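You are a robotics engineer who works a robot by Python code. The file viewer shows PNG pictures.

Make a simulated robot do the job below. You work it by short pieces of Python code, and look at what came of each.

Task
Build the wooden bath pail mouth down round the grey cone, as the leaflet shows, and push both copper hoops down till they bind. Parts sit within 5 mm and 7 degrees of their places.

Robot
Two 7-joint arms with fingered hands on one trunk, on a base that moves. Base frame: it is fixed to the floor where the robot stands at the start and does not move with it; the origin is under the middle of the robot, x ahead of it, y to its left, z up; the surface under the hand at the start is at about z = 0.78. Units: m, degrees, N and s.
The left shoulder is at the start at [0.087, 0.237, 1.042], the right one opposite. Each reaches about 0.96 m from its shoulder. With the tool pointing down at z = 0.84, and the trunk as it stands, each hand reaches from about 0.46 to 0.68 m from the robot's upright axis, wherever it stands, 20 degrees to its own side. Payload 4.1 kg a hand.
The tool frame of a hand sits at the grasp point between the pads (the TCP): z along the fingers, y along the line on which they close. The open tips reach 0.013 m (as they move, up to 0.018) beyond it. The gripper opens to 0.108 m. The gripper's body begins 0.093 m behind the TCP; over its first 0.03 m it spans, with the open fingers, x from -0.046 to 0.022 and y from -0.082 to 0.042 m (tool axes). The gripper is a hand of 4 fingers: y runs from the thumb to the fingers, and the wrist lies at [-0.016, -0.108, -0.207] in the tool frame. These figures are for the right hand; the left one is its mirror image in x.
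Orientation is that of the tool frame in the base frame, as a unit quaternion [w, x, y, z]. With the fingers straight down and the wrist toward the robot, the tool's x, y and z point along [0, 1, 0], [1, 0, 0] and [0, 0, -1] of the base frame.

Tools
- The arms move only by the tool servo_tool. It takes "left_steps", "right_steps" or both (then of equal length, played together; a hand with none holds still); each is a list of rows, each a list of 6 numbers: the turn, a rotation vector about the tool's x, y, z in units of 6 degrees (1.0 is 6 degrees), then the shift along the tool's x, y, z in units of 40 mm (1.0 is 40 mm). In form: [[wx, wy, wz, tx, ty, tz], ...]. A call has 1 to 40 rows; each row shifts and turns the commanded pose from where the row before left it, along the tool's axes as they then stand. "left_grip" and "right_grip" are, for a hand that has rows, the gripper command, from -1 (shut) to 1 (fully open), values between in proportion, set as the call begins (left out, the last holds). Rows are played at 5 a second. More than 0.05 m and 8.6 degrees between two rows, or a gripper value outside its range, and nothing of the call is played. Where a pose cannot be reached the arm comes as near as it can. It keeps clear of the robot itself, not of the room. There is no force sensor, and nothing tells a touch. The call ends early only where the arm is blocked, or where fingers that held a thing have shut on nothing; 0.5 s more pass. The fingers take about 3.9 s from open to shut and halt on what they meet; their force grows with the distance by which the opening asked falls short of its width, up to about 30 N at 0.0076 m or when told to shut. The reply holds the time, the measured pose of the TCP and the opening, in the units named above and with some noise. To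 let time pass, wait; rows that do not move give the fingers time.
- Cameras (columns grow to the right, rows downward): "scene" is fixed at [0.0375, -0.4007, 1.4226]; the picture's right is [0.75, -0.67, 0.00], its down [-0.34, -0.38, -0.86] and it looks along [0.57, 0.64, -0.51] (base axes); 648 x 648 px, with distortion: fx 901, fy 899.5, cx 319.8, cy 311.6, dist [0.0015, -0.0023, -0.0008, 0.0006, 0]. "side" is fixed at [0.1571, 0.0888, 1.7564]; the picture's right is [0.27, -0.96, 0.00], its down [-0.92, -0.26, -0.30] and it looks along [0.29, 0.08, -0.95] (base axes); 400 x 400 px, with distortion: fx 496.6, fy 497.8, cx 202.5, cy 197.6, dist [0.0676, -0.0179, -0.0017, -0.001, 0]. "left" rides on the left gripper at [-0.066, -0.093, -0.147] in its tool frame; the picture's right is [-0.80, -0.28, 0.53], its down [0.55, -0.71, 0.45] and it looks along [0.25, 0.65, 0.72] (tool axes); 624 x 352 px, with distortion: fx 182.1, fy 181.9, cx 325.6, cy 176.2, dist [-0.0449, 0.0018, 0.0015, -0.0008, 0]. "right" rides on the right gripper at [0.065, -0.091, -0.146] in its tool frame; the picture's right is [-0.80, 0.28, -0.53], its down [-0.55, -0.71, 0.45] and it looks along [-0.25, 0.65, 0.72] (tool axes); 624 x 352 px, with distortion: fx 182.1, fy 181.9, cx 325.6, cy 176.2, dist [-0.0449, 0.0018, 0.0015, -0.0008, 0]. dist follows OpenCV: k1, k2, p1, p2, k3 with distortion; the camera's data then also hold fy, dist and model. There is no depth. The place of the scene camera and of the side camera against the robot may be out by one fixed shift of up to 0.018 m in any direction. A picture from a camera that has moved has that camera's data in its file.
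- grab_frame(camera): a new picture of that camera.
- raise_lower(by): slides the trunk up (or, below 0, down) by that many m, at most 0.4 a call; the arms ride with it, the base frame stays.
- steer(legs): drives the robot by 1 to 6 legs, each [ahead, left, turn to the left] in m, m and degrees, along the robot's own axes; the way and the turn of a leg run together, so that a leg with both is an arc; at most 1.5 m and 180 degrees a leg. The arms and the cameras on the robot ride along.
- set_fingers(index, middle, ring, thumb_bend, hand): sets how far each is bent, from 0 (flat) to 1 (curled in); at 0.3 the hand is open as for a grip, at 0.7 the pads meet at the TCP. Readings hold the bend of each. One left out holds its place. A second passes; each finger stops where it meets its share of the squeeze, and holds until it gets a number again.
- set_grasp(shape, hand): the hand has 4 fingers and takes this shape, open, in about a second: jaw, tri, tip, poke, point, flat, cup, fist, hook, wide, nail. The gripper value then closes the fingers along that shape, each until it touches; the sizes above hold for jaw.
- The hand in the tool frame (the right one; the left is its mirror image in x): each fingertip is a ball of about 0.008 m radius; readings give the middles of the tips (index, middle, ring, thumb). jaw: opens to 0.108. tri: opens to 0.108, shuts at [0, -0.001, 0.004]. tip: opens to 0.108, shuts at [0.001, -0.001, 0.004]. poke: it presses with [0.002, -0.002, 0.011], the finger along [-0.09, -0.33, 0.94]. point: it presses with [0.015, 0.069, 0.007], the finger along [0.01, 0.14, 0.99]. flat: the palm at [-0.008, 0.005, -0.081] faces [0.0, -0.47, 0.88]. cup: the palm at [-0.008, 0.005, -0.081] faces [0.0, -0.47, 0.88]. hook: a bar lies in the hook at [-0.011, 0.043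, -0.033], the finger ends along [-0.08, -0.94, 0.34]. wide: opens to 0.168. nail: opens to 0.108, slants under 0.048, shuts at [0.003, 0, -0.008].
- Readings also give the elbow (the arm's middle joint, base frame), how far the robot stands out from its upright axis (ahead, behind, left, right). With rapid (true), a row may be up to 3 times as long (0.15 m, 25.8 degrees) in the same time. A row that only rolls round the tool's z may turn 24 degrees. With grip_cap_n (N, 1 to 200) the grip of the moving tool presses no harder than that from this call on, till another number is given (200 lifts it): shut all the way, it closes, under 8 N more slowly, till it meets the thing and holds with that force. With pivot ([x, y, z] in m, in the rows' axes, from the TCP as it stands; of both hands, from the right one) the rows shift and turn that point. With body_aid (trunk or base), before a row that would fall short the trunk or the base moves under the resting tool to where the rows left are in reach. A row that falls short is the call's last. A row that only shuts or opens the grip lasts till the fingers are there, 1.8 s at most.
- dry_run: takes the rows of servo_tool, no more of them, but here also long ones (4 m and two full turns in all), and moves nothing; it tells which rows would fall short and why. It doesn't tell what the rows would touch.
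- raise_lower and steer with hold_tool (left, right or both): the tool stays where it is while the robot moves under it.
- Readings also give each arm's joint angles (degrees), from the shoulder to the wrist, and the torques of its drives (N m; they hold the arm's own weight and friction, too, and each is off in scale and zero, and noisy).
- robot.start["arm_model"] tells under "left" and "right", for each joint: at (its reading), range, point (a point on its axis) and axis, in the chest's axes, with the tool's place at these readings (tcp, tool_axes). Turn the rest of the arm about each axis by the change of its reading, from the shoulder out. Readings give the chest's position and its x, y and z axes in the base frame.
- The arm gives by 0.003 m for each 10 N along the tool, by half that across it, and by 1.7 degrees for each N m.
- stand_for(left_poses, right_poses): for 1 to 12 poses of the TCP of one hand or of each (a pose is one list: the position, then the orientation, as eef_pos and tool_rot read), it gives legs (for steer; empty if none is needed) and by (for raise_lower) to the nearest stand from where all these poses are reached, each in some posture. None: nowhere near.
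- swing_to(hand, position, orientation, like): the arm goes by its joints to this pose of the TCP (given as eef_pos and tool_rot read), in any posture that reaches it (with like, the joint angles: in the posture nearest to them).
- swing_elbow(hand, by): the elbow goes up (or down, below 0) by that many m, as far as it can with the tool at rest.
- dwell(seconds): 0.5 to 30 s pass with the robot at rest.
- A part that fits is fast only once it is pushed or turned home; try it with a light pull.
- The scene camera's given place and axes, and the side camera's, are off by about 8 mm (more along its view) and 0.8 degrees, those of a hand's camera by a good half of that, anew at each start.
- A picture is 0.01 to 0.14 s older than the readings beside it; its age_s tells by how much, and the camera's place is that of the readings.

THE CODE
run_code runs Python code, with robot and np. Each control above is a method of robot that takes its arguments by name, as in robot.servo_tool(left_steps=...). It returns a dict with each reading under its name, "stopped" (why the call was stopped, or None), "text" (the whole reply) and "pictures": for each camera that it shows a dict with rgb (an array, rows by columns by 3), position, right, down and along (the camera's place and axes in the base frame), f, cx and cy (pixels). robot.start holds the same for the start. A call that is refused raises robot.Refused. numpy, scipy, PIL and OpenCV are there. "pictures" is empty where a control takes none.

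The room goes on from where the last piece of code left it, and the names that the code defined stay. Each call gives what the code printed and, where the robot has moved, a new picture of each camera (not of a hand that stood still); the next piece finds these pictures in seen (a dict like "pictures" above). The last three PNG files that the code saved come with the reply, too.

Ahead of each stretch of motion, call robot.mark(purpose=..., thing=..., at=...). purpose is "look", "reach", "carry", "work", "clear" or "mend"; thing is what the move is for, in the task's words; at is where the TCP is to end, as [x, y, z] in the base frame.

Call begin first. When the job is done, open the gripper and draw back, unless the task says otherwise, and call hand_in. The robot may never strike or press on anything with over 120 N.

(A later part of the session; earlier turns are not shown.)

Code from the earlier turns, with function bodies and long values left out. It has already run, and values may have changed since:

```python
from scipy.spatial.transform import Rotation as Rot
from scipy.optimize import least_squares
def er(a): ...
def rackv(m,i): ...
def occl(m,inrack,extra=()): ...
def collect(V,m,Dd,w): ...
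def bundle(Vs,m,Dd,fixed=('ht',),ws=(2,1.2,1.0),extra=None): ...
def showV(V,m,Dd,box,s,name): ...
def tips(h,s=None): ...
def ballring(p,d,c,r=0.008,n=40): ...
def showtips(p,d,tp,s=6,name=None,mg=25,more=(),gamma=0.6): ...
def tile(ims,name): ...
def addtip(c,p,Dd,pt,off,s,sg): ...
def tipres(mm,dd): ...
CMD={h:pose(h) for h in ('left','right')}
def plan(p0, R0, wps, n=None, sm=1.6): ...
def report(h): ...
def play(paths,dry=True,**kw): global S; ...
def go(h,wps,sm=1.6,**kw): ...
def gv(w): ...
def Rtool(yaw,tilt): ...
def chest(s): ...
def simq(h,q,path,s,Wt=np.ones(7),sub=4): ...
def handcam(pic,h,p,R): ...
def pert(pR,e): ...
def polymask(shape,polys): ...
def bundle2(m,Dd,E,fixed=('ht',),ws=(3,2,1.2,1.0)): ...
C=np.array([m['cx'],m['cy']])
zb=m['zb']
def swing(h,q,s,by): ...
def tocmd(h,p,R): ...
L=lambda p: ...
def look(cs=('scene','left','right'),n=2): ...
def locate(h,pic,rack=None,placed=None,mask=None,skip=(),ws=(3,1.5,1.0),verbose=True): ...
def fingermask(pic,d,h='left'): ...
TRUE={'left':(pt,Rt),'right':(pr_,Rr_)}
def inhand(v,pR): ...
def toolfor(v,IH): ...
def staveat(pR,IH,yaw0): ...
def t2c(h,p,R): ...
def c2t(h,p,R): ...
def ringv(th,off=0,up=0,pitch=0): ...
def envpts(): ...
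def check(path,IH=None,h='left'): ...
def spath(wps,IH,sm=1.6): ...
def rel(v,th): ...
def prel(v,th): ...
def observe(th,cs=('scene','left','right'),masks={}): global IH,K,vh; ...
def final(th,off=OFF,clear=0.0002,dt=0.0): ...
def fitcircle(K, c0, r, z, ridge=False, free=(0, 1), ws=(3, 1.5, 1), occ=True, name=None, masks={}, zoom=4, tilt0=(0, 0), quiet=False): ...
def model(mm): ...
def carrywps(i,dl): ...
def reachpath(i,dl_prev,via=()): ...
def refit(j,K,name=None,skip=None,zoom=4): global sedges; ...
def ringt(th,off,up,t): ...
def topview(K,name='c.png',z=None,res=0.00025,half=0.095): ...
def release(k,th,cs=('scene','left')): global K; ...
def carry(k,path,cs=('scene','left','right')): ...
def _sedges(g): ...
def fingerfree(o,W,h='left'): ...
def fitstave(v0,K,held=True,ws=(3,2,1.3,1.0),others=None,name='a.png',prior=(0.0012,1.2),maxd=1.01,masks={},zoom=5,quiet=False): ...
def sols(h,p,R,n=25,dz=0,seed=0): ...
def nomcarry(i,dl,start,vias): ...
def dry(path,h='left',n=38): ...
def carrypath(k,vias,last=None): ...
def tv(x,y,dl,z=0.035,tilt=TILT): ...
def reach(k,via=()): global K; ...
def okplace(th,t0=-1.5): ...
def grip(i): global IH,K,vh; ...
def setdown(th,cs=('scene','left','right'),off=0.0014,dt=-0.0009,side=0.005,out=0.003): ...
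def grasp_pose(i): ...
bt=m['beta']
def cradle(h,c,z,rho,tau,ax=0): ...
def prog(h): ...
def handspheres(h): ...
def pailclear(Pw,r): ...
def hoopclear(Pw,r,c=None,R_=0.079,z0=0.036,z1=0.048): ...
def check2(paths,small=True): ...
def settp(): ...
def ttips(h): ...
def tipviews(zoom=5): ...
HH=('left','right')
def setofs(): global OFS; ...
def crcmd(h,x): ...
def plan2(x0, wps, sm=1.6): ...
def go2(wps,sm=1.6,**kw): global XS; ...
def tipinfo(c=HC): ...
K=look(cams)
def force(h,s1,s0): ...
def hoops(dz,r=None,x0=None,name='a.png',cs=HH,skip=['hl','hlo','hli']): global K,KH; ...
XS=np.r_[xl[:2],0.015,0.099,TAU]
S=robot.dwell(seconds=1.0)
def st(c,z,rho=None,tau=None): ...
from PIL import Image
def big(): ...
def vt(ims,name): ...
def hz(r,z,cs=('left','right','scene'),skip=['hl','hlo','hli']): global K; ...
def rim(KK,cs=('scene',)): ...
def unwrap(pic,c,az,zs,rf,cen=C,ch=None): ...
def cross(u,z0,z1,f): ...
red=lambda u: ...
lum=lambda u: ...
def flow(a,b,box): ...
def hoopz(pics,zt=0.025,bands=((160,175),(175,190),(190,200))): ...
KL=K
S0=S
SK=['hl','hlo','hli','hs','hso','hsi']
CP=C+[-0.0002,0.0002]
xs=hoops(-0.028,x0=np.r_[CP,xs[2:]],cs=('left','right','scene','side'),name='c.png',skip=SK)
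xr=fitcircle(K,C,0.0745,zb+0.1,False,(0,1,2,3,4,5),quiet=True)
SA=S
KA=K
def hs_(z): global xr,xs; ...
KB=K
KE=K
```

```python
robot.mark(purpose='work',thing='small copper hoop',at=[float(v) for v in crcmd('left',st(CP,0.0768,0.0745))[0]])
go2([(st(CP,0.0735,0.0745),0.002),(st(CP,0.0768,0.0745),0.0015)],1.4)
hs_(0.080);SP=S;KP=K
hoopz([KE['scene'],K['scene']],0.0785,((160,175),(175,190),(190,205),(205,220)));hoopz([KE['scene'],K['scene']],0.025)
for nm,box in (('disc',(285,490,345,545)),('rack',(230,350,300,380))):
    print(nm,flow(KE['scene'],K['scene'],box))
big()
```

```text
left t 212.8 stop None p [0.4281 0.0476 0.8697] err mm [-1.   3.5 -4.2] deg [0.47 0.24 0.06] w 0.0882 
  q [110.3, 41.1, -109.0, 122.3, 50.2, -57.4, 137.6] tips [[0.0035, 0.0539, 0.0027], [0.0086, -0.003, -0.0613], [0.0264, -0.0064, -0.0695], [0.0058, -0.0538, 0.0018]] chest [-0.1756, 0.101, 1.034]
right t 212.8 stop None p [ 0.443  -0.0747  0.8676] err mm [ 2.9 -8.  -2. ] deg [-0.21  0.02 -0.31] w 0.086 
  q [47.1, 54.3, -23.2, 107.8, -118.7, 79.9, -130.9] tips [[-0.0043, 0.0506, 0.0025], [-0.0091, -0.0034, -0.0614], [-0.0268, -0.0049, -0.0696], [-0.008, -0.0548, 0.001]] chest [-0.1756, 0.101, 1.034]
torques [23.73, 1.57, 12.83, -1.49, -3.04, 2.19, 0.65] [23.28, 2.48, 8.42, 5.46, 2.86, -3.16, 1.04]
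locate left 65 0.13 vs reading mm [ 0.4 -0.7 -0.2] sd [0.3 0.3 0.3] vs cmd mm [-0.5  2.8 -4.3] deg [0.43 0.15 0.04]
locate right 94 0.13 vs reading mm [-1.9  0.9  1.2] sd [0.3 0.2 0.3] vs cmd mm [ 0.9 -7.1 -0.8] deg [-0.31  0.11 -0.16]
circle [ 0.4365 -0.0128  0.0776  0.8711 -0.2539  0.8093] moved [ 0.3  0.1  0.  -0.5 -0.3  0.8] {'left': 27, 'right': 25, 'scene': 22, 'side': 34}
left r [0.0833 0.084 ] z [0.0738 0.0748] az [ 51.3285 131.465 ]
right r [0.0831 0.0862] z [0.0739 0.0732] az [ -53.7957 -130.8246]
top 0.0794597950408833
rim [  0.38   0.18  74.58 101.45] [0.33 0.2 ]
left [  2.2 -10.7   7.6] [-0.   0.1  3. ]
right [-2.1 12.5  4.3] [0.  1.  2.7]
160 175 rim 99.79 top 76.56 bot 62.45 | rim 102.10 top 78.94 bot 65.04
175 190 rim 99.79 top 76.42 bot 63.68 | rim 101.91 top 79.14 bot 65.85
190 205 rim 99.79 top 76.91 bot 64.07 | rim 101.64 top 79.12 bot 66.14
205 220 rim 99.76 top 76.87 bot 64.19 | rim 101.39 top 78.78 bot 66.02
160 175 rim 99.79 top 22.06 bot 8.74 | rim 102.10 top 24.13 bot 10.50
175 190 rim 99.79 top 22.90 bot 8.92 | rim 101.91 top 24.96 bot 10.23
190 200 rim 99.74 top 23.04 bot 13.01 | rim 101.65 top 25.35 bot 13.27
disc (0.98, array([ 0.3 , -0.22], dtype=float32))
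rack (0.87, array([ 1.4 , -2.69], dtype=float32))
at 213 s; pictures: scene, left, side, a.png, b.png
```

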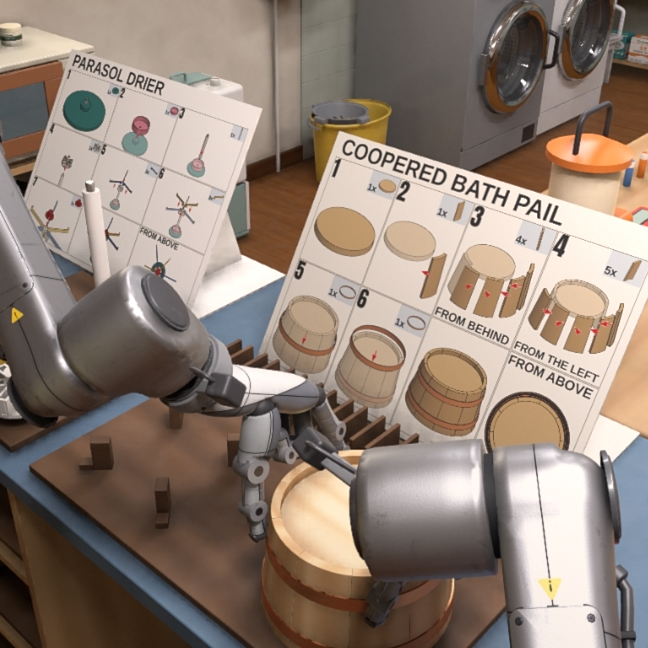

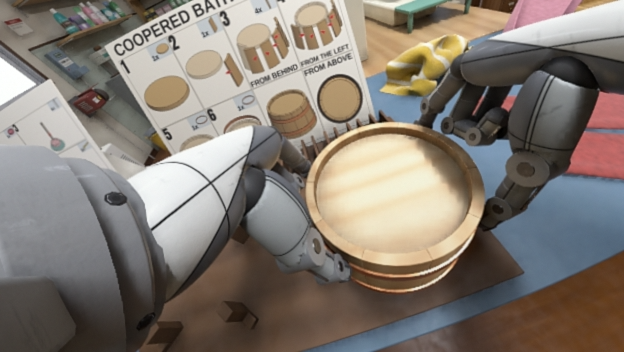

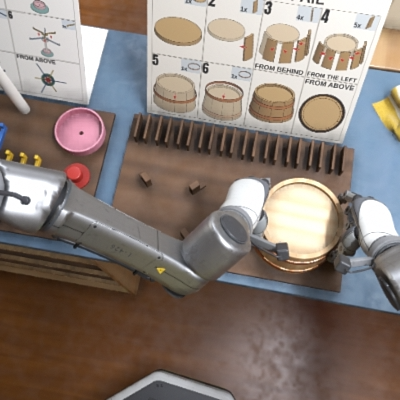

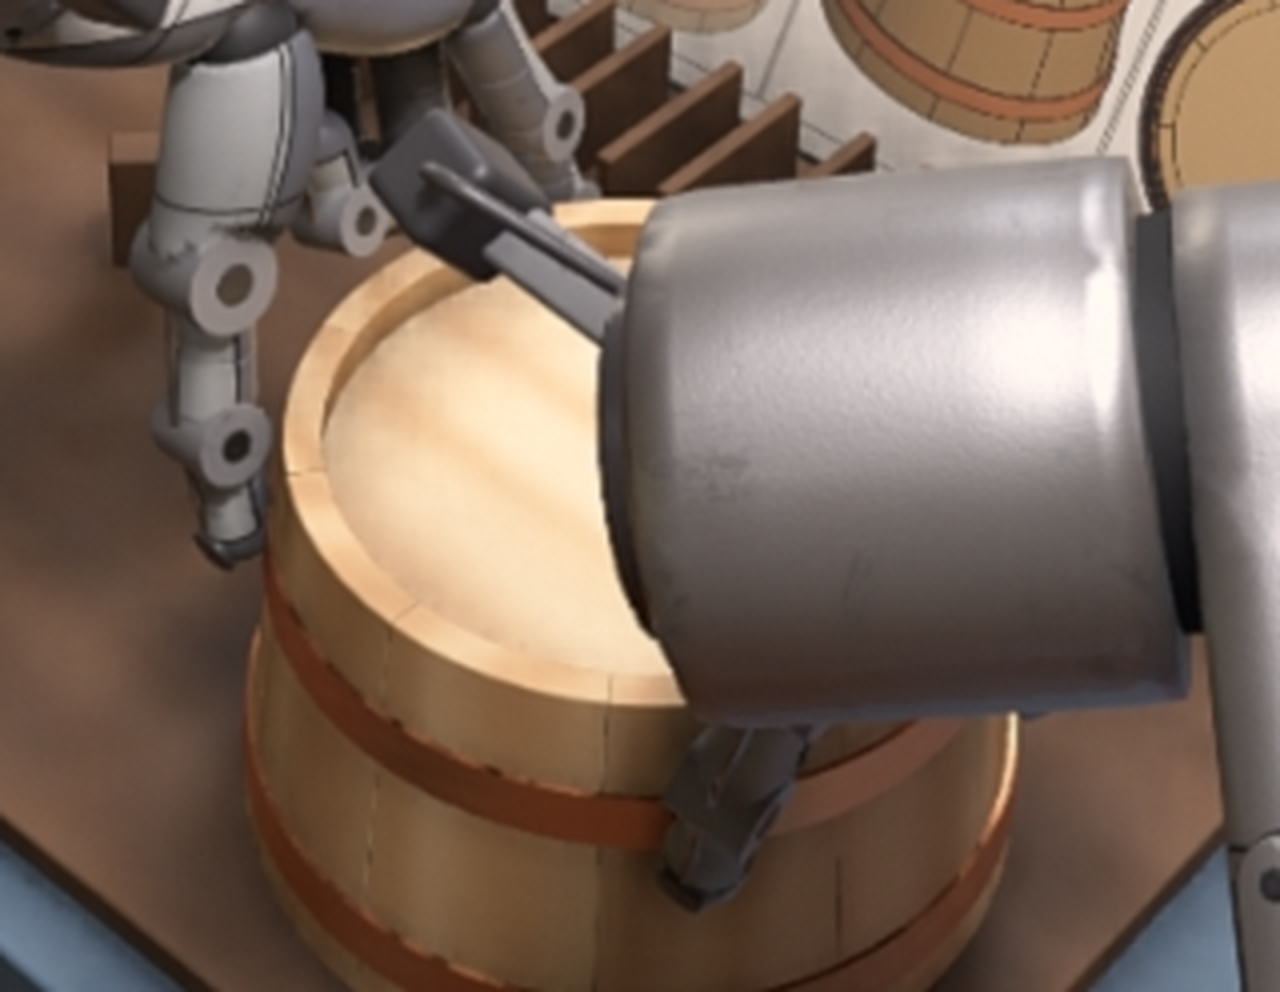

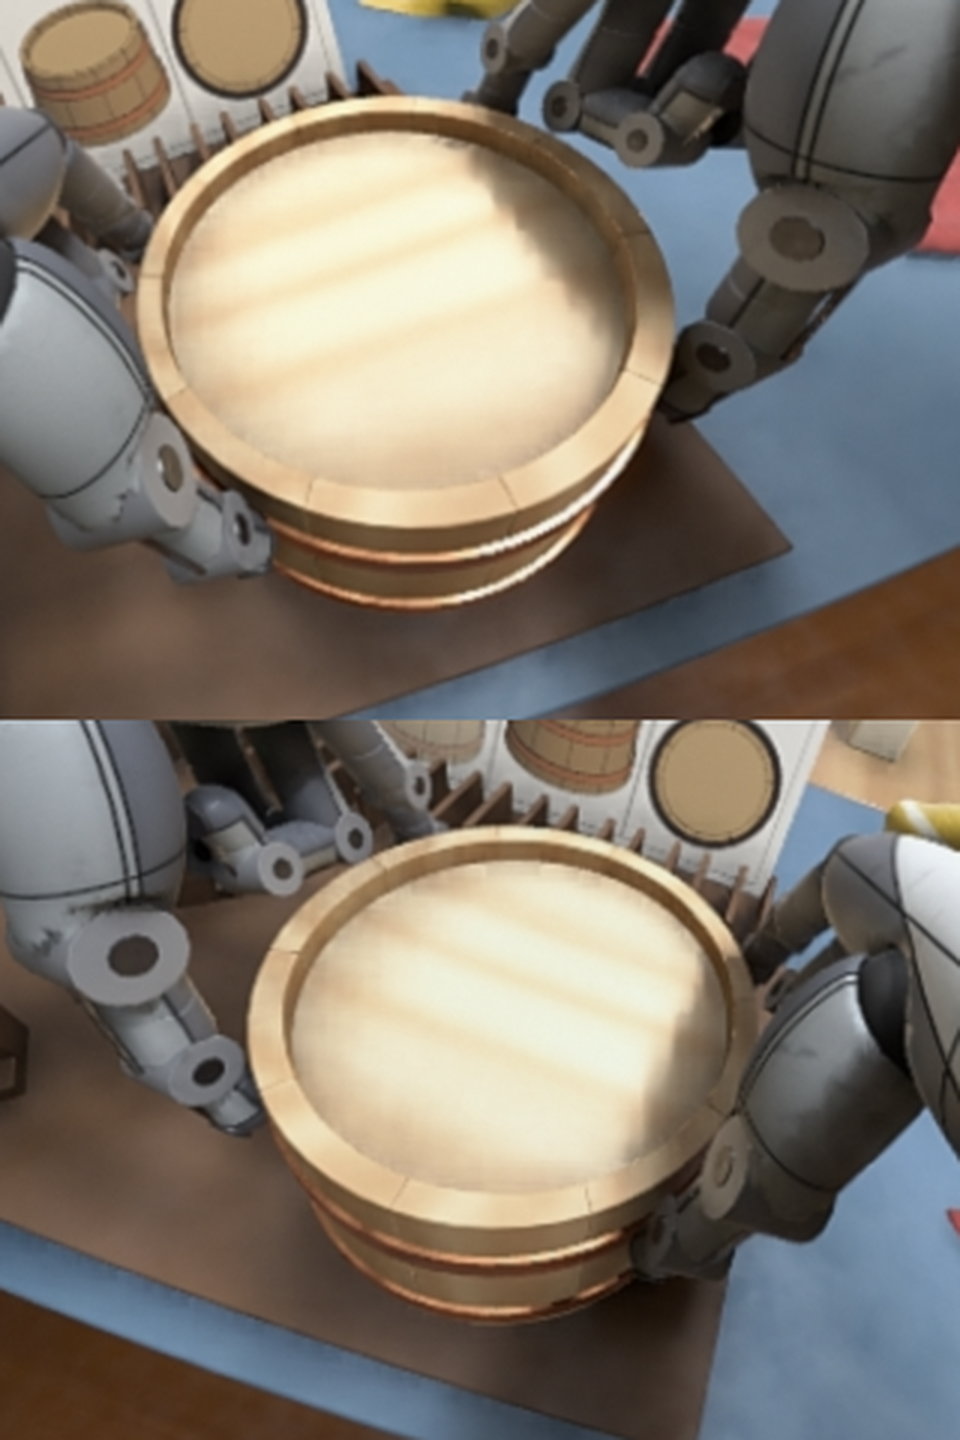

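```python
robot.mark(purpose='work',thing='small copper hoop',at=[float(v) for v in crcmd('left',st(CP,0.068,0.0715))[0]])
go2([(st(CP,0.0735,0.0725),0.002),(st(CP+[0.0005,0],0.068,0.0714),0.002)],1.2)
for h in HH: print(h,force(h,S,S0),force(h,S,SA))
KF=look(('scene',))
x1=st(CP,0.073,0.083);HO=np.array([-0.0026,0.0022])
robot.mark(purpose='reach',thing='large copper hoop',at=[float(v) for v in crcmd('left',st(CP,0.0225,0.09,22))[0]])
go2([(x1,0.005),(st(CP,0.072,0.094),0.005),(st(CP,0.055,0.099,21),0.009),(st(CP,0.024,0.098,22),0.009)],1.5,left_grip=gv(0.082),right_grip=gv(0.082))
hz(0.083,0.024,skip=SK);SA=S;KA=K
for h in HH: print(h,force(h,S,S0),((ttips(h)-np.r_[CP,zb])@np.c_[er(bt),er(bt+90),[0,0,1]]*1e3).round(1))
hoopz([KF['scene'],K['scene']],0.078);hoopz([KL['scene'],KF['scene'],K['scene']],0.025)
xr=fitcircle(K,C,0.0745,zb+0.1,False,(0,1,2,3,4,5),quiet=True);print('rim',((xr[:4]-[*C,0,zb])*1e3).round(2),xr[4:].round(2))
```

```text
left t 214.3 stop None p [0.428  0.0468 0.8654] err mm [-2.   6.9  0.3] deg [ 0.46  0.23 -0.02] w 0.0885 
  q [109.5, 40.7, -109.0, 121.7, 49.5, -57.6, 137.6] tips [[0.0046, 0.0553, 0.0033], [0.0086, -0.003, -0.0613], [0.0264, -0.0064, -0.0695], [0.0058, -0.0538, 0.0018]] chest [-0.1769, 0.1007, 1.0345]
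right t 214.3 stop None p [ 0.4423 -0.0749  0.8646] err mm [  2.1 -12.3   3.8] deg [-0.3  -0.1  -0.08] w 0.0862 
  q [46.8, 54.1, -23.6, 107.5, -119.1, 79.3, -131.2] tips [[-0.0039, 0.0523, 0.0034], [-0.0091, -0.0034, -0.0614], [-0.0268, -0.0049, -0.0696], [-0.0068, -0.056, 0.0018]] chest [-0.1769, 0.1007, 1.0345]
torques [18.73, -5.39, 11.21, 0.57, -2.32, 3.93, 0.8] [19.49, -4.03, 3.09, 7.04, 3.89, -3.47, 1.32]
left [  4.4 -20.5  -6. ] [  2.1  -9.6 -10.4]
right [-0.6 24.  -6.7] [ 1.5 12.6 -8.3]
left t 215.9 stop stopped in row 7 (left hand): the held thing left the tool; the commanded pose is now the measured one p [0.4256 0.0687 0.8579] err mm [-0.3 -3.2 36.8] deg [2.39 0.36 0.02] w 0.0812 
  q [108.1, 44.2, -110.1, 124.6, 45.9, -56.8, 138.8] tips [[-0.0003, 0.0492, 0.0054], [0.0089, -0.0029, -0.0526], [0.0273, -0.0072, -0.0609], [0.0053, -0.0483, 0.0021]] chest [-0.1742, 0.1008, 1.0339]
right t 215.9 stop stopped in row 7 (left hand): the held thing left the tool; the commanded pose is now the measured one p [ 0.4436 -0.0947  0.8564] err mm [ 0.9  1.4 39.5] deg [-2.13 -0.21 -0.14] w 0.0871 
  q [43.7, 56.4, -22.1, 106.6, -116.7, 76.1, -133.9] tips [[0.0001, 0.049, 0.0052], [-0.0085, -0.0039, -0.0543], [-0.0282, -0.007, -0.0619], [-0.0041, -0.0478, 0.0029]] chest [-0.1742, 0.1008, 1.0339]
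clock: 215.9
left_eef_pos: [0.4256, 0.0687, 0.8579]
left_tool_rot: [0.125, 0.645, 0.745, -0.114]
left_width: 0.0812
left_shape: tip
left_bend: [0.39, 0.94, 0.96, 0.41]
left_fingertips: [[-0.0003, 0.0492, 0.0054], [0.0089, -0.0029, -0.0526], [0.0273, -0.0072, -0.0609], [0.0053, -0.0483, 0.0021]]
left_joint angles: [108.1, 44.2, -110.1, 124.6, 45.9, -56.8, 138.8]
left_joint torques: [20.0, 5.47, 7.24, -0.04, -1.36, -0.15, 0.04]
left_elbow: [0.2537, 0.4417, 1.2026]
right_eef_pos: [0.4436, -0.0947, 0.8564]
right_tool_rot: [-0.12, 0.68, 0.713, 0.122]
right_width: 0.0871
right_shape: tip
right_bend: [0.39, 0.95, 0.97, 0.38]
right_fingertips: [[0.0001, 0.049, 0.0052], [-0.0085, -0.0039, -0.0543], [-0.0282, -0.007, -0.0619], [-0.0041, -0.0478, 0.0029]]
right_joint angles: [43.7, 56.4, -22.1, 106.6, -116.7, 76.1, -133.9]
right_joint torques: [18.83, 10.49, 8.87, 2.37, 0.48, -0.9, 0.38]
right_elbow: [0.1327, -0.4195, 0.9199]
left joints allow a turn about the tool's z of: [360.0, -120.0]
right joints allow a turn about the tool's z of: [330.0, -20.0]
trunk travel left (down, up): [-0.541, 0.399]
robot x, y, heading: [-0.1763, 0.0992, -0.2]
stands out: [0.684, 0.289, 0.417, 0.605]
chest position: [-0.1742, 0.1008, 1.0339]
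chest axes: [[1.0, -0.0047, -0.0045], [0.0047, 1.0, 0.001], [0.0045, -0.001, 1.0]]
stopped in row 7 (left hand): the held thing left the tool; the commanded pose is now the measured one
Traceback (most recent call last):
  File "code104", line 7, in <module>
    go2([(x1,0.005),(st(CP,0.072,0.094),0.005),(st(CP,0.055,0.099,21),0.009),(st(CP,0.024,0.098,22),0.009)],1.5,left_grip=gv(0.082),right_grip=gv(0.082))
    ~~~^^^^^^^^^^^^^^^^^^^^^^^^^^^^^^^^^^^^^^^^^^^^^^^^^^^^^^^^^^^^^^^^^^^^^^^^^^^^^^^^^^^^^^^^^^^^^^^^^^^^^^^^^^^^^^^^^^^^^^^^^^^^^^^^^^^^^^^^^^^^^^^^^^
  File "code71", line 20, in go2
    try: play(paths,**kw)
         ~~~~^^^^^^^^^^^^
  File "code12", line 36, in play
    if S['stopped']: print(S['text']);raise RuntimeError('stopped')
                                      ^^^^^^^^^^^^^^^^^^^^^^^^^^^^^
RuntimeError: stopped
at 216 s; pictures: scene, right, left, side
```

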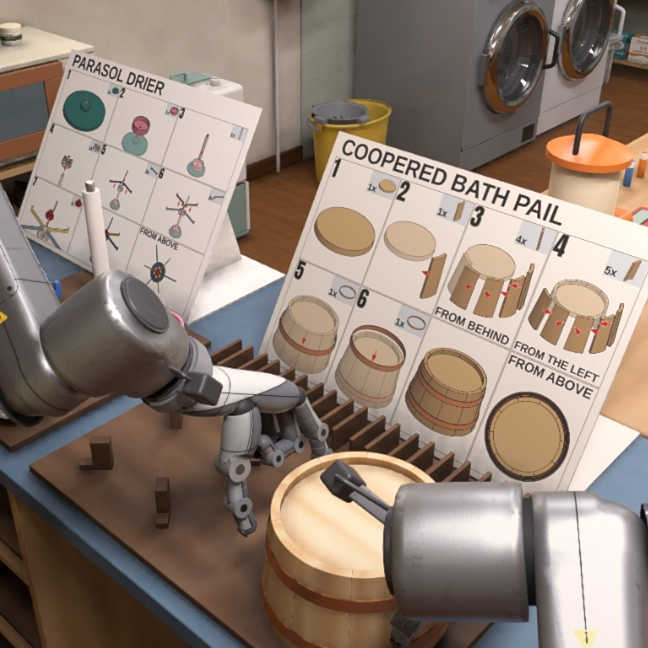

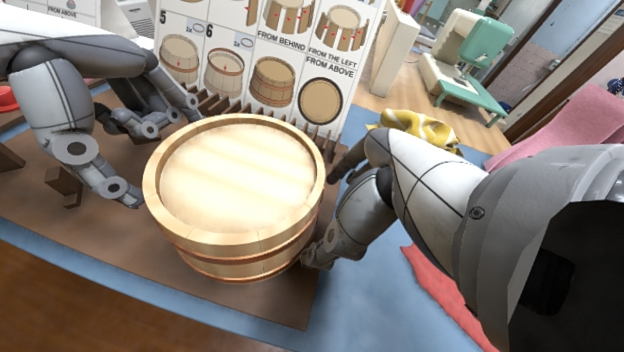

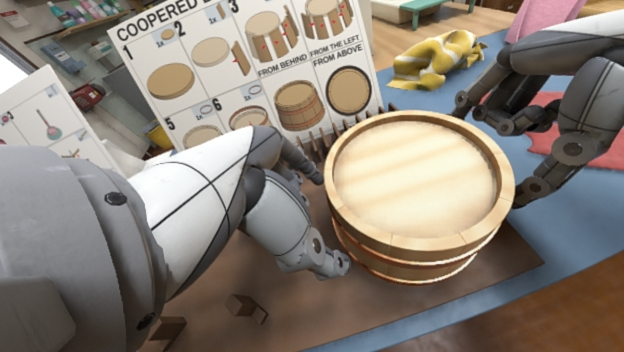

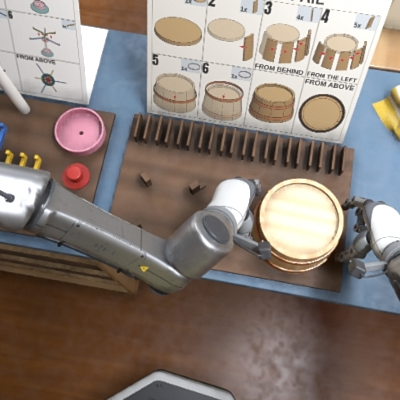

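```python
hz(0.0776,0.078,skip=SK)
for h in HH:
    CMD[h]=(TRUE[h][0]-OFS[h][0]-np.array([0,0,0.0006 if h=='right' else 0]),OFS[h][1]@TRUE[h][1])
    print(h,force(h,S,S0),((ttips(h)-np.r_[CP,zb])@np.c_[er(bt),er(bt+90),[0,0,1]]*1e3).round(1))
def res(x): return np.concatenate([np.r_[(crcmd(h,x)[0]-CMD[h][0])*1e3,np.degrees(Rot.from_matrix(crcmd(h,x)[1]@CMD[h][1].T).as_rotvec())] for h in HH])
o=least_squares(res,st(CP,0.065,0.095,20),x_scale=[1e-3]*4+[1]);XS=o.x;print(XS,XS[:2]-CP,o.fun.round(2))
hoopz([KF['scene'],K['scene']],0.078);hoopz([KL['scene'],KF['scene'],K['scene']],0.025)
xr=fitcircle(K,C,0.0745,zb+0.1,False,(0,1,2,3,4,5),quiet=True);print('rim',((xr[:4]-[*C,0,zb])*1e3).round(2),xr[4:].round(2))
for cs in (('left',),('right',),('scene',)): print(cs,fitcircle({c:K[c] for c in cs},xr[:2],0.083,zb+0.024,True,(3,),quiet=True)[3]-zb)
big()
```

```text
locate left 74 0.12 vs reading mm [-0.  -0.9  1. ] sd [0.3 0.2 0.3] vs cmd mm [-0.3 -4.1 37.8] deg [2.28 0.34 0.04]
locate right 93 0.16 vs reading mm [-0.7  0.2  0.1] sd [0.2 0.2 0.2] vs cmd mm [ 0.1  1.6 39.6] deg [-2.16 -0.2  -0.09]
('left',) 76.2
('right',) 78.6
('scene',) 78.4
('left', 'right', 'scene') 78.3
left r [0.0939 0.0982] z [0.0619 0.0639] az [ 60.2819 121.3641]
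right r [0.095  0.0957] z [0.0605 0.0602] az [ -60.1395 -121.208 ]
left [-1.8  4.   6.8] [[ 46.7  81.3  61.9]
 [-50.9  83.6  63.9]]
right [-2.1 -2.6  2.6] [[ 47.5 -82.6  60.5]
 [-49.4 -82.1  60.2]]
[ 0.4338 -0.0136  0.0618  0.0962 19.5935] [-0.0024 -0.0006] [ 0.61  0.06 -1.18 -0.03  0.3   0.14 -0.61 -0.06  1.18 -0.03  0.14 -0.04]
160 175 rim 100.21 top 77.08 bot 63.01 | rim 100.00 top 76.72 bot 62.83
175 190 rim 100.05 top 76.69 bot 63.81 | rim 99.89 top 76.82 bot 63.72
190 200 rim 99.89 top 76.88 bot 64.39 | rim 99.82 top 76.96 bot 64.35
160 175 rim 98.79 top 21.53 bot 7.62 | rim 100.21 top 22.61 bot 9.04 | rim 100.00 top 22.74 bot 8.83
175 190 rim 99.00 top 21.79 bot 8.40 | rim 100.05 top 23.29 bot 9.24 | rim 99.89 top 23.21 bot 9.09
190 200 rim 99.22 top 22.21 bot 12.98 | rim 99.89 top 23.41 bot 13.00 | rim 99.82 top 23.35 bot 13.03
rim [-0.14  0.4  74.56 99.84] [ 0.08 -0.01]
('left',) 0.025474910586054333
('right',) 0.024715338915062057
('scene',) 0.025009967023127078
at 216 s; pictures: a.png, b.png
```

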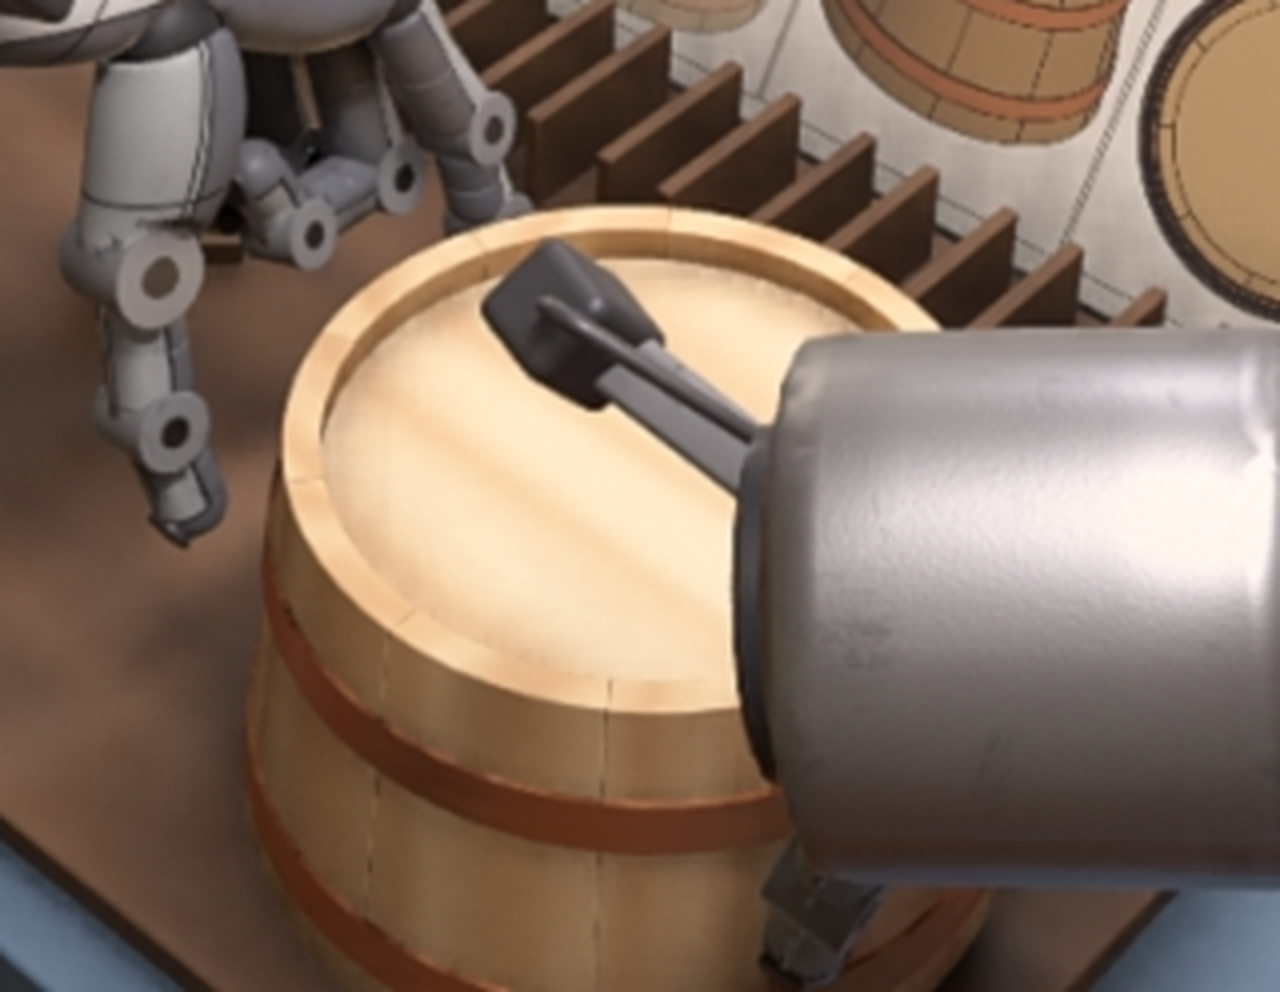

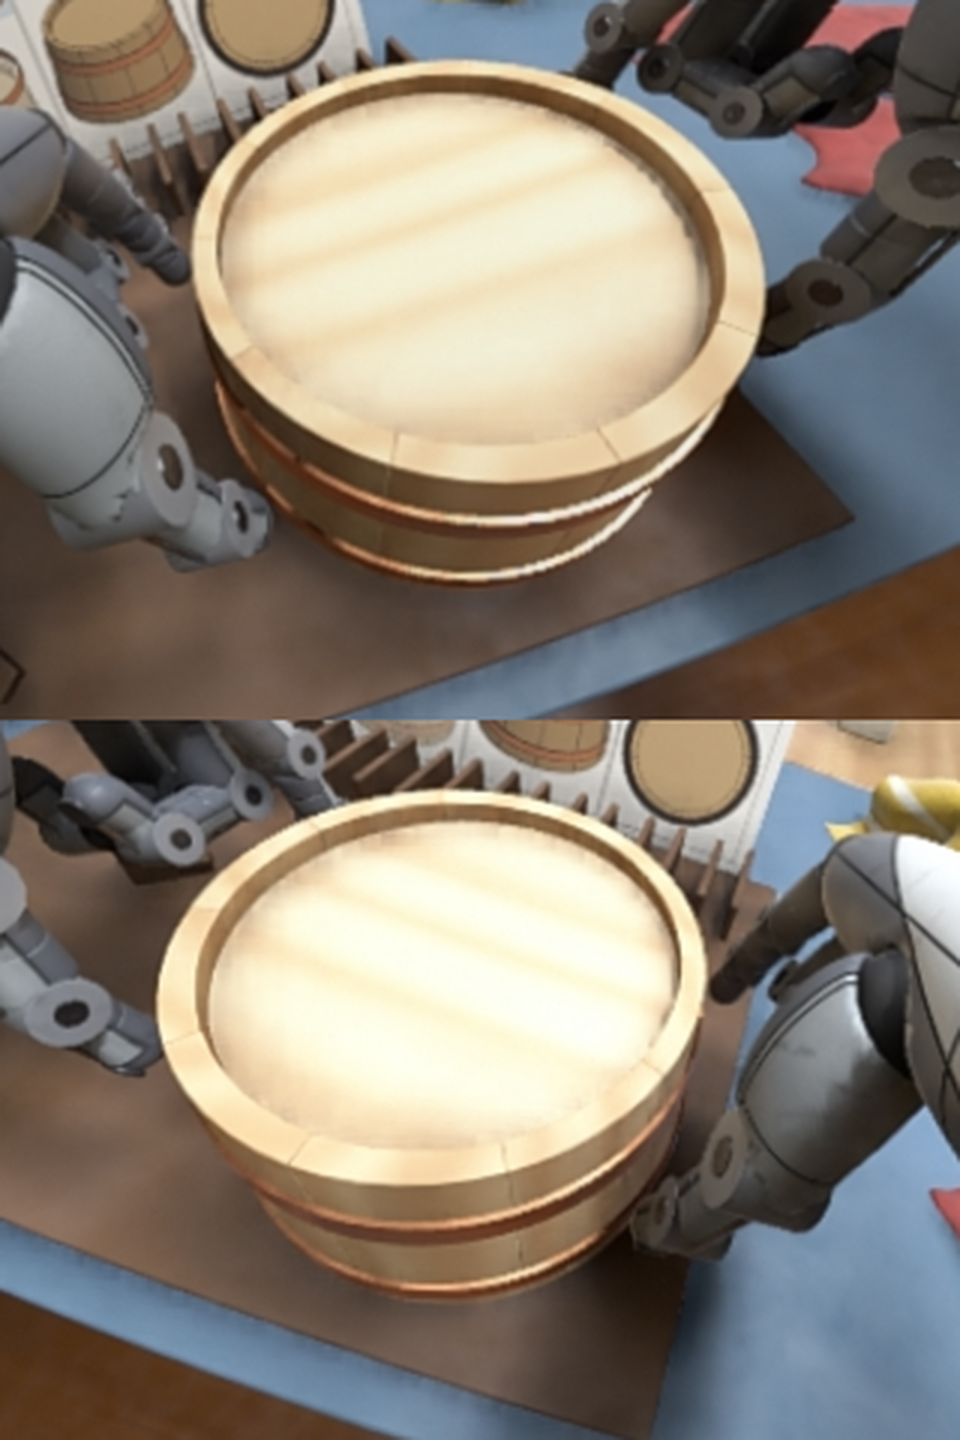

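```python
HO=np.array([-0.0022,0.0]);KQ=K
robot.mark(purpose='reach',thing='large copper hoop',at=[float(v) for v in crcmd('left',st(CP,0.0215,0.080,22))[0]])
go2([(st(CP,0.03,0.098,22),0.008),(st(CP,0.0218,0.095,22),0.005),(st(CP,0.0215,0.0805,22),0.003)],1.5)
hz(0.083,0.024,skip=SK);SA=S;KA=K
for h in HH: print(h,force(h,S,S0))
hoopz([KQ['scene'],K['scene']],0.025)
```

```text
left t 219.1 stop None p [0.4264 0.0555 0.8181] err mm [-2.   6.6 -0.5] deg [0.48 0.56 0.45] w 0.0879 
  q [102.3, 41.2, -110.3, 122.0, 39.2, -57.3, 142.5] tips [[0.0029, 0.0534, 0.0036], [0.0091, -0.0033, -0.056], [0.0272, -0.0085, -0.0633], [0.0061, -0.053, 0.0018]] chest [-0.1747, 0.0992, 1.0339]
right t 219.1 stop None p [ 0.4426 -0.082   0.8171] err mm [ 1.6 -4.4  2.7] deg [-0.17  0.16 -0.07] w 0.0858 
  q [40.3, 54.3, -23.7, 106.4, -119.2, 72.1, -133.6] tips [[-0.0028, 0.0506, 0.0043], [-0.0096, -0.0045, -0.0568], [-0.027, -0.0062, -0.0654], [-0.0065, -0.0528, 0.0017]] chest [-0.1747, 0.0992, 1.0339]
torques [22.99, -1.5, 13.37, 1.86, -3.06, 2.83, 0.7] [21.59, -0.16, 6.96, 7.3, 3.5, -3.38, 1.26]
locate left 76 0.1 vs reading mm [ 1.2 -0.1  0.2] sd [0.2 0.2 0.2] vs cmd mm [-0.8  6.5 -0.4] deg [0.51 0.5  0.4 ]
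locate right 93 0.17 vs reading mm [-1.6 -0.1  0.8] sd [0.2 0.2 0.2] vs cmd mm [-0.1 -4.5  3.5] deg [-0.35  0.22 -0.02]
('left',) 23.6
('right',) 25.8
('scene',) 27.2
('left', 'right', 'scene') 24.9
left r [0.0892 0.0903] z [0.0214 0.0236] az [ 54.9236 127.6345]
right r [0.0872 0.0906] z [0.0215 0.0221] az [ -56.5545 -127.7047]
left [ -1.5 -12.4   6.8]
right [-1.7 17.2  2. ]
160 175 rim 100.00 top 22.74 bot 8.83 | rim 100.02 top 22.97 bot 8.83
175 190 rim 99.89 top 23.21 bot 9.09 | rim 99.91 top 23.08 bot 9.17
190 200 rim 99.82 top 23.35 bot 13.03 | rim 99.83 top 23.33 bot 13.05
at 219 s; pictures: scene, right, left, side
```

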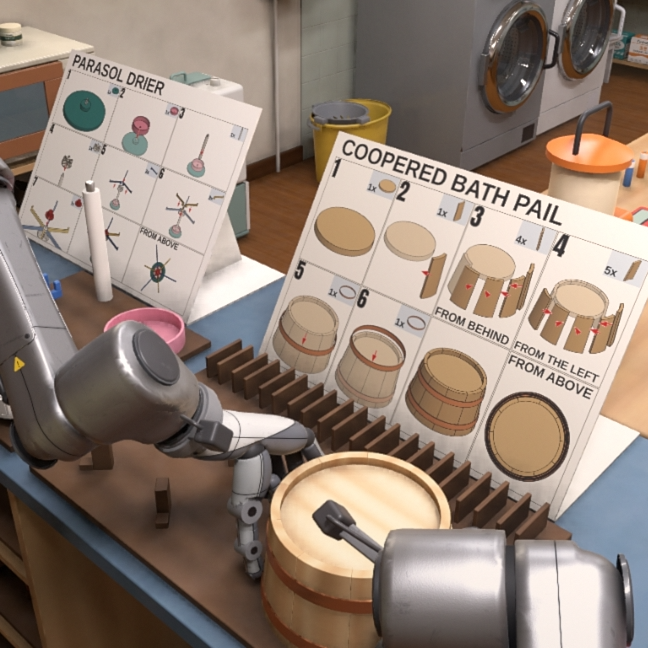

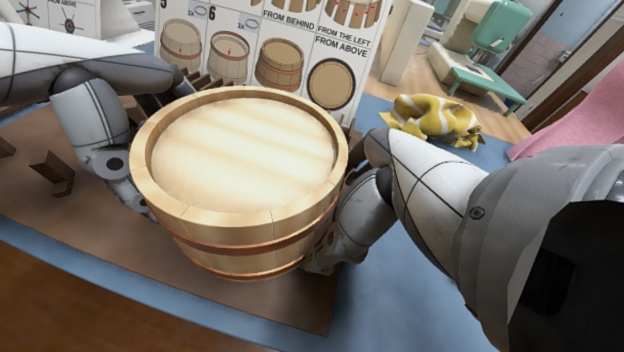

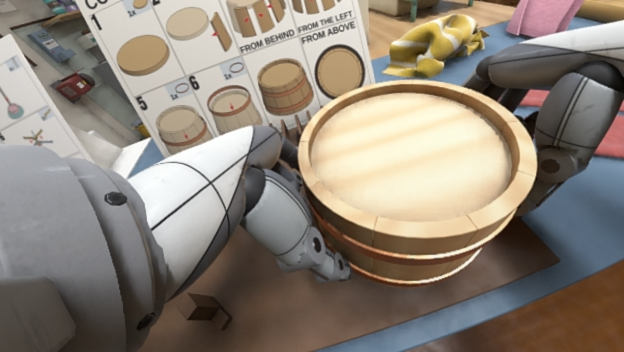

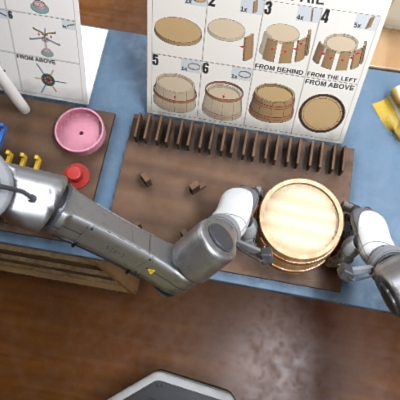

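```python
robot.mark(purpose='work',thing='large copper hoop',at=[float(v) for v in crcmd('left',st(CP,0.0125,0.076,22))[0]])
go2([(st(CP,0.0195,0.077,22),0.002),(st(CP+[0.001,0],0.0125,0.076,22),0.0016)],1.4)
hz(0.083,0.024,skip=SK);KB=K
for h in HH: print(h,force(h,S,S0),force(h,S,SA))
hoopz([KA['scene'],K['scene']],0.025);hoopz([KA['scene'],K['scene']],0.078)
```

```text
left t 221.2 stop None p [0.4287 0.0527 0.8136] err mm [-1.2  9.6  4. ] deg [0.32 0.52 0.29] w 0.0886 
  q [101.6, 40.6, -110.1, 120.9, 39.0, -57.1, 142.1] tips [[0.0043, 0.0547, 0.0024], [0.0097, -0.0037, -0.0615], [0.0276, -0.0051, -0.069], [0.0071, -0.056, 0.0024]] chest [-0.1785, 0.1, 1.0322]
right t 221.2 stop None p [ 0.4417 -0.0815  0.8145] err mm [ 0.2 -9.5  9.1] deg [-0.41  0.33  0.3 ] w 0.0864 
  q [40.5, 53.9, -24.3, 105.7, -119.3, 71.8, -134.0] tips [[-0.0033, 0.0517, 0.0033], [-0.0088, -0.0029, -0.0618], [-0.0277, -0.0054, -0.0685], [-0.0058, -0.0543, 0.0019]] chest [-0.1785, 0.1, 1.0322]
torques [19.87, -7.43, 12.44, 1.36, -2.88, 4.03, 1.02] [18.89, -6.35, 1.54, 8.35, 4.09, -3.89, 1.54]
locate left 73 0.11 vs reading mm [-0.1  0.   1.1] sd [0.2 0.2 0.2] vs cmd mm [-1.3  9.6  5.1] deg [0.34 0.47 0.27]
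locate right 91 0.19 vs reading mm [-0.8  1.2  1. ] sd [0.2 0.2 0.2] vs cmd mm [-0.6 -8.4 10.1] deg [-0.43  0.33  0.34]
('left',) 23.4
('right',) 24.8
('scene',) 24.5
('left', 'right', 'scene') 24.4
left r [0.0895 0.0901] z [0.0184 0.0191] az [ 53.4726 129.5572]
right r [0.0869 0.0897] z [0.0197 0.0198] az [ -55.4683 -129.2723]
left [  5.2 -23.5  -5.4] [  6.6 -11.1 -12.1]
right [ 2.  29.2 -8.7] [  3.6  12.1 -10.8]
160 175 rim 100.02 top 22.97 bot 8.83 | rim 100.15 top 22.33 bot 8.69
175 190 rim 99.91 top 23.08 bot 9.17 | rim 99.93 top 22.78 bot 9.02
190 200 rim 99.83 top 23.33 bot 13.05 | rim 99.84 top 22.99 bot 13.00
160 175 rim 100.02 top 76.89 bot 62.87 | rim 100.15 top 77.07 bot 63.08
175 190 rim 99.91 top 76.93 bot 63.81 | rim 99.93 top 76.99 bot 63.91
190 200 rim 99.83 top 77.03 bot 64.31 | rim 99.84 top 77.03 bot 64.32
at 221 s; pictures: scene, left, side
```

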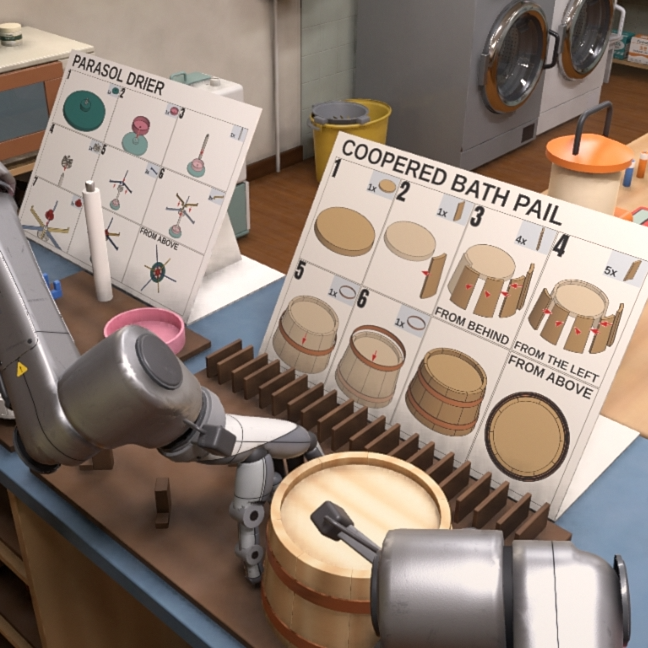

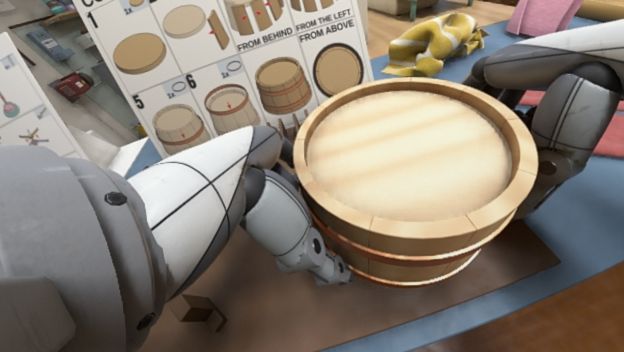

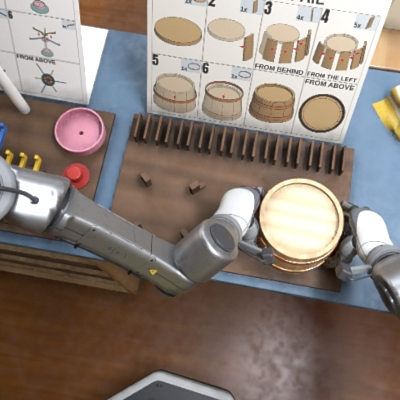

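```python
xe=st(CP+[-0.01,0],0.15,0.185,20)
WPS=[(st(CP,0.0185,0.088),0.005),(st(CP,0.023,0.102),0.007),(st(CP,0.08,0.13,21),0.018),(xe,0.02)]
Z=plan2(XS,WPS,1.6);check2({h:[crcmd(h,x) for x in Z] for h in HH},False)
robot.mark(purpose='clear',thing='wooden bath pail',at=[float(v) for v in crcmd('left',xe)[0]])
go2(WPS,1.6,left_grip=1.0,right_grip=1.0)
```

```text
left 15 pail [-7, -3, 1, 6, 13, 20, 29, 39, 48, 59, 72, 86, 102, 116, 121]
  board 0.011383816777194355 elbow [0.27 0.42 1.15] [ 101.   40. -111.  120.   37.  -57.  126.] [ 117.   63. -110.  133.   56.  -52.  142.] 3.0
right 15 pail [-7, -3, 1, 6, 13, 21, 30, 39, 48, 59, 72, 86, 101, 115, 121]
  board 0.012633565486271814 elbow [ 0.13 -0.41  0.88] [  39.   53.  -25.   98. -121.   70. -146.] [  45.   66.  -15.  105. -102.   79. -133.] 2.0
hands apart 0.06659779001004651
left t 225.2 stop None p [0.4072 0.1659 0.9454] err mm [ 0.3  3.5 -1.7] deg [-0.35  0.42  0.36] w 0.1047 
  q [117.2, 63.4, -111.5, 134.3, 55.8, -52.1, 126.8] tips [[0.0, 0.0615, 0.003], [0.0097, -0.0035, -0.051], [0.0271, -0.0067, -0.0596], [0.0069, -0.0611, 0.0019]] chest [-0.1756, 0.1005, 1.0356]
right t 225.2 stop None p [ 0.4436 -0.1874  0.944 ] err mm [1.1 3.5 1.2] deg [ 0.43  0.1  -0.2 ] w 0.0984 
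  q [45.0, 67.0, -14.6, 99.6, -101.9, 78.4, -144.8] tips [[-0.0003, 0.0608, 0.0027], [-0.0088, -0.0034, -0.0513], [-0.0274, -0.008, -0.0599], [-0.007, -0.0617, 0.002]] chest [-0.1756, 0.1005, 1.0356]
torques [16.9, 0.85, 7.18, -1.84, -1.36, -0.09, 0.03] [18.28, 12.7, 8.95, 0.88, 0.59, -0.78, 0.45]
at 225 s; pictures: scene, right, left, side
```

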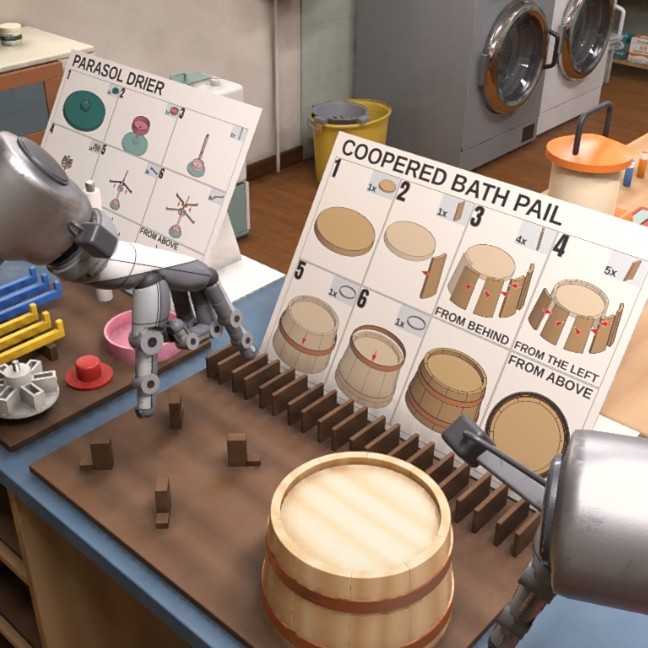

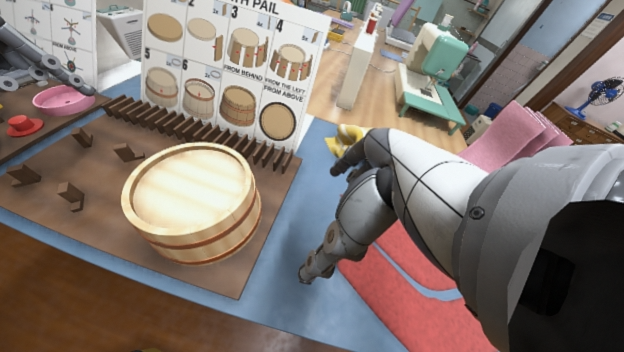

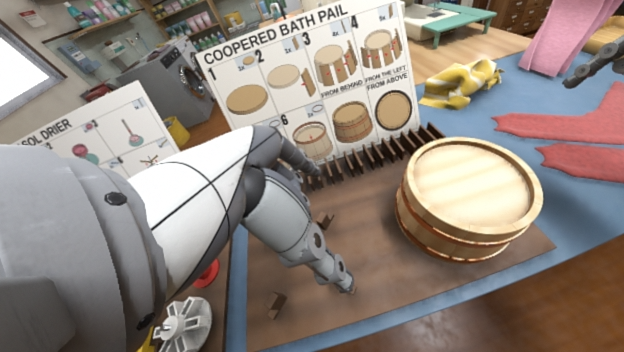

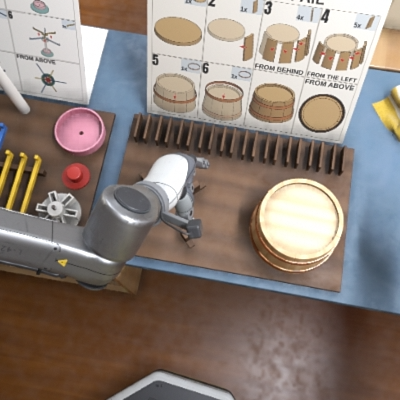

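```python
K=look(('left','right','scene','side'),3)
for h in HH: TRUE[h]=locate(h,K[h],skip=SK)
xr=fitcircle(K,C,0.0745,zb+0.1,False,(0,1,2,3,4,5),quiet=True);print('rim',((xr[:4]-[*C,0,zb])*1e3).round(2),xr[4:].round(2))
for r,z in ((0.0776,0.078),(0.083,0.0245)):
    x=fitcircle(K,xr[:2],r,zb+z,True,(3,4,5),quiet=True);print('hoop top',round((x[3]-zb)*1e3,1),x[4:].round(1))
azz=np.arange(50,310,0.2);zz=np.arange(0.11,-0.008,-0.0003)
U=[unwrap(K[c],c,azz,zz,lambda z:0.0865-0.1*z,xr[:2]) for c in ('left','scene','right')]
for u in U:
    for z in (0.080,0.068,0.026,0.014): u[np.abs(zz-z).argmin(),::6]=[0,255,0]
Image.fromarray(np.clip(np.vstack(U)*1.15,0,255).astype('uint8')).save('a.png')
a=Image.fromarray(KL['scene']['rgb'][335:445,395:500].astype('uint8')).resize((840,880),Image.LANCZOS);b=Image.fromarray(K['scene']['rgb'][428:648,250:465].astype('uint8')).resize((860,880),Image.LANCZOS);tile([a,b],'b.png')
s0=robot.start['pictures']
tile([Image.fromarray(s0['scene']['rgb']),Image.fromarray(K['scene']['rgb'].astype('uint8'))],'c.png')
```

```text
locate left 99 0.12 vs reading mm [-0.1 -0.2 -0.4] sd [0.4 0.5 0.3] vs cmd mm [ 0.2  3.3 -2.1] deg [-0.3   0.43  0.5 ]
locate right 100 0.19 vs reading mm [-1.   1.2  0.6] sd [0.4 0.5 0.5] vs cmd mm [0.1 4.8 1.8] deg [ 0.3   0.14 -0.06]
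rim [ 0.14  0.23 74.67 99.75] [0.06 0.02]
hoop top 79.1 [-1.1 -0.8]
hoop top 23.0 [-1.1  1. ]
at 232 s; pictures: a.png, b.png, c.png
```

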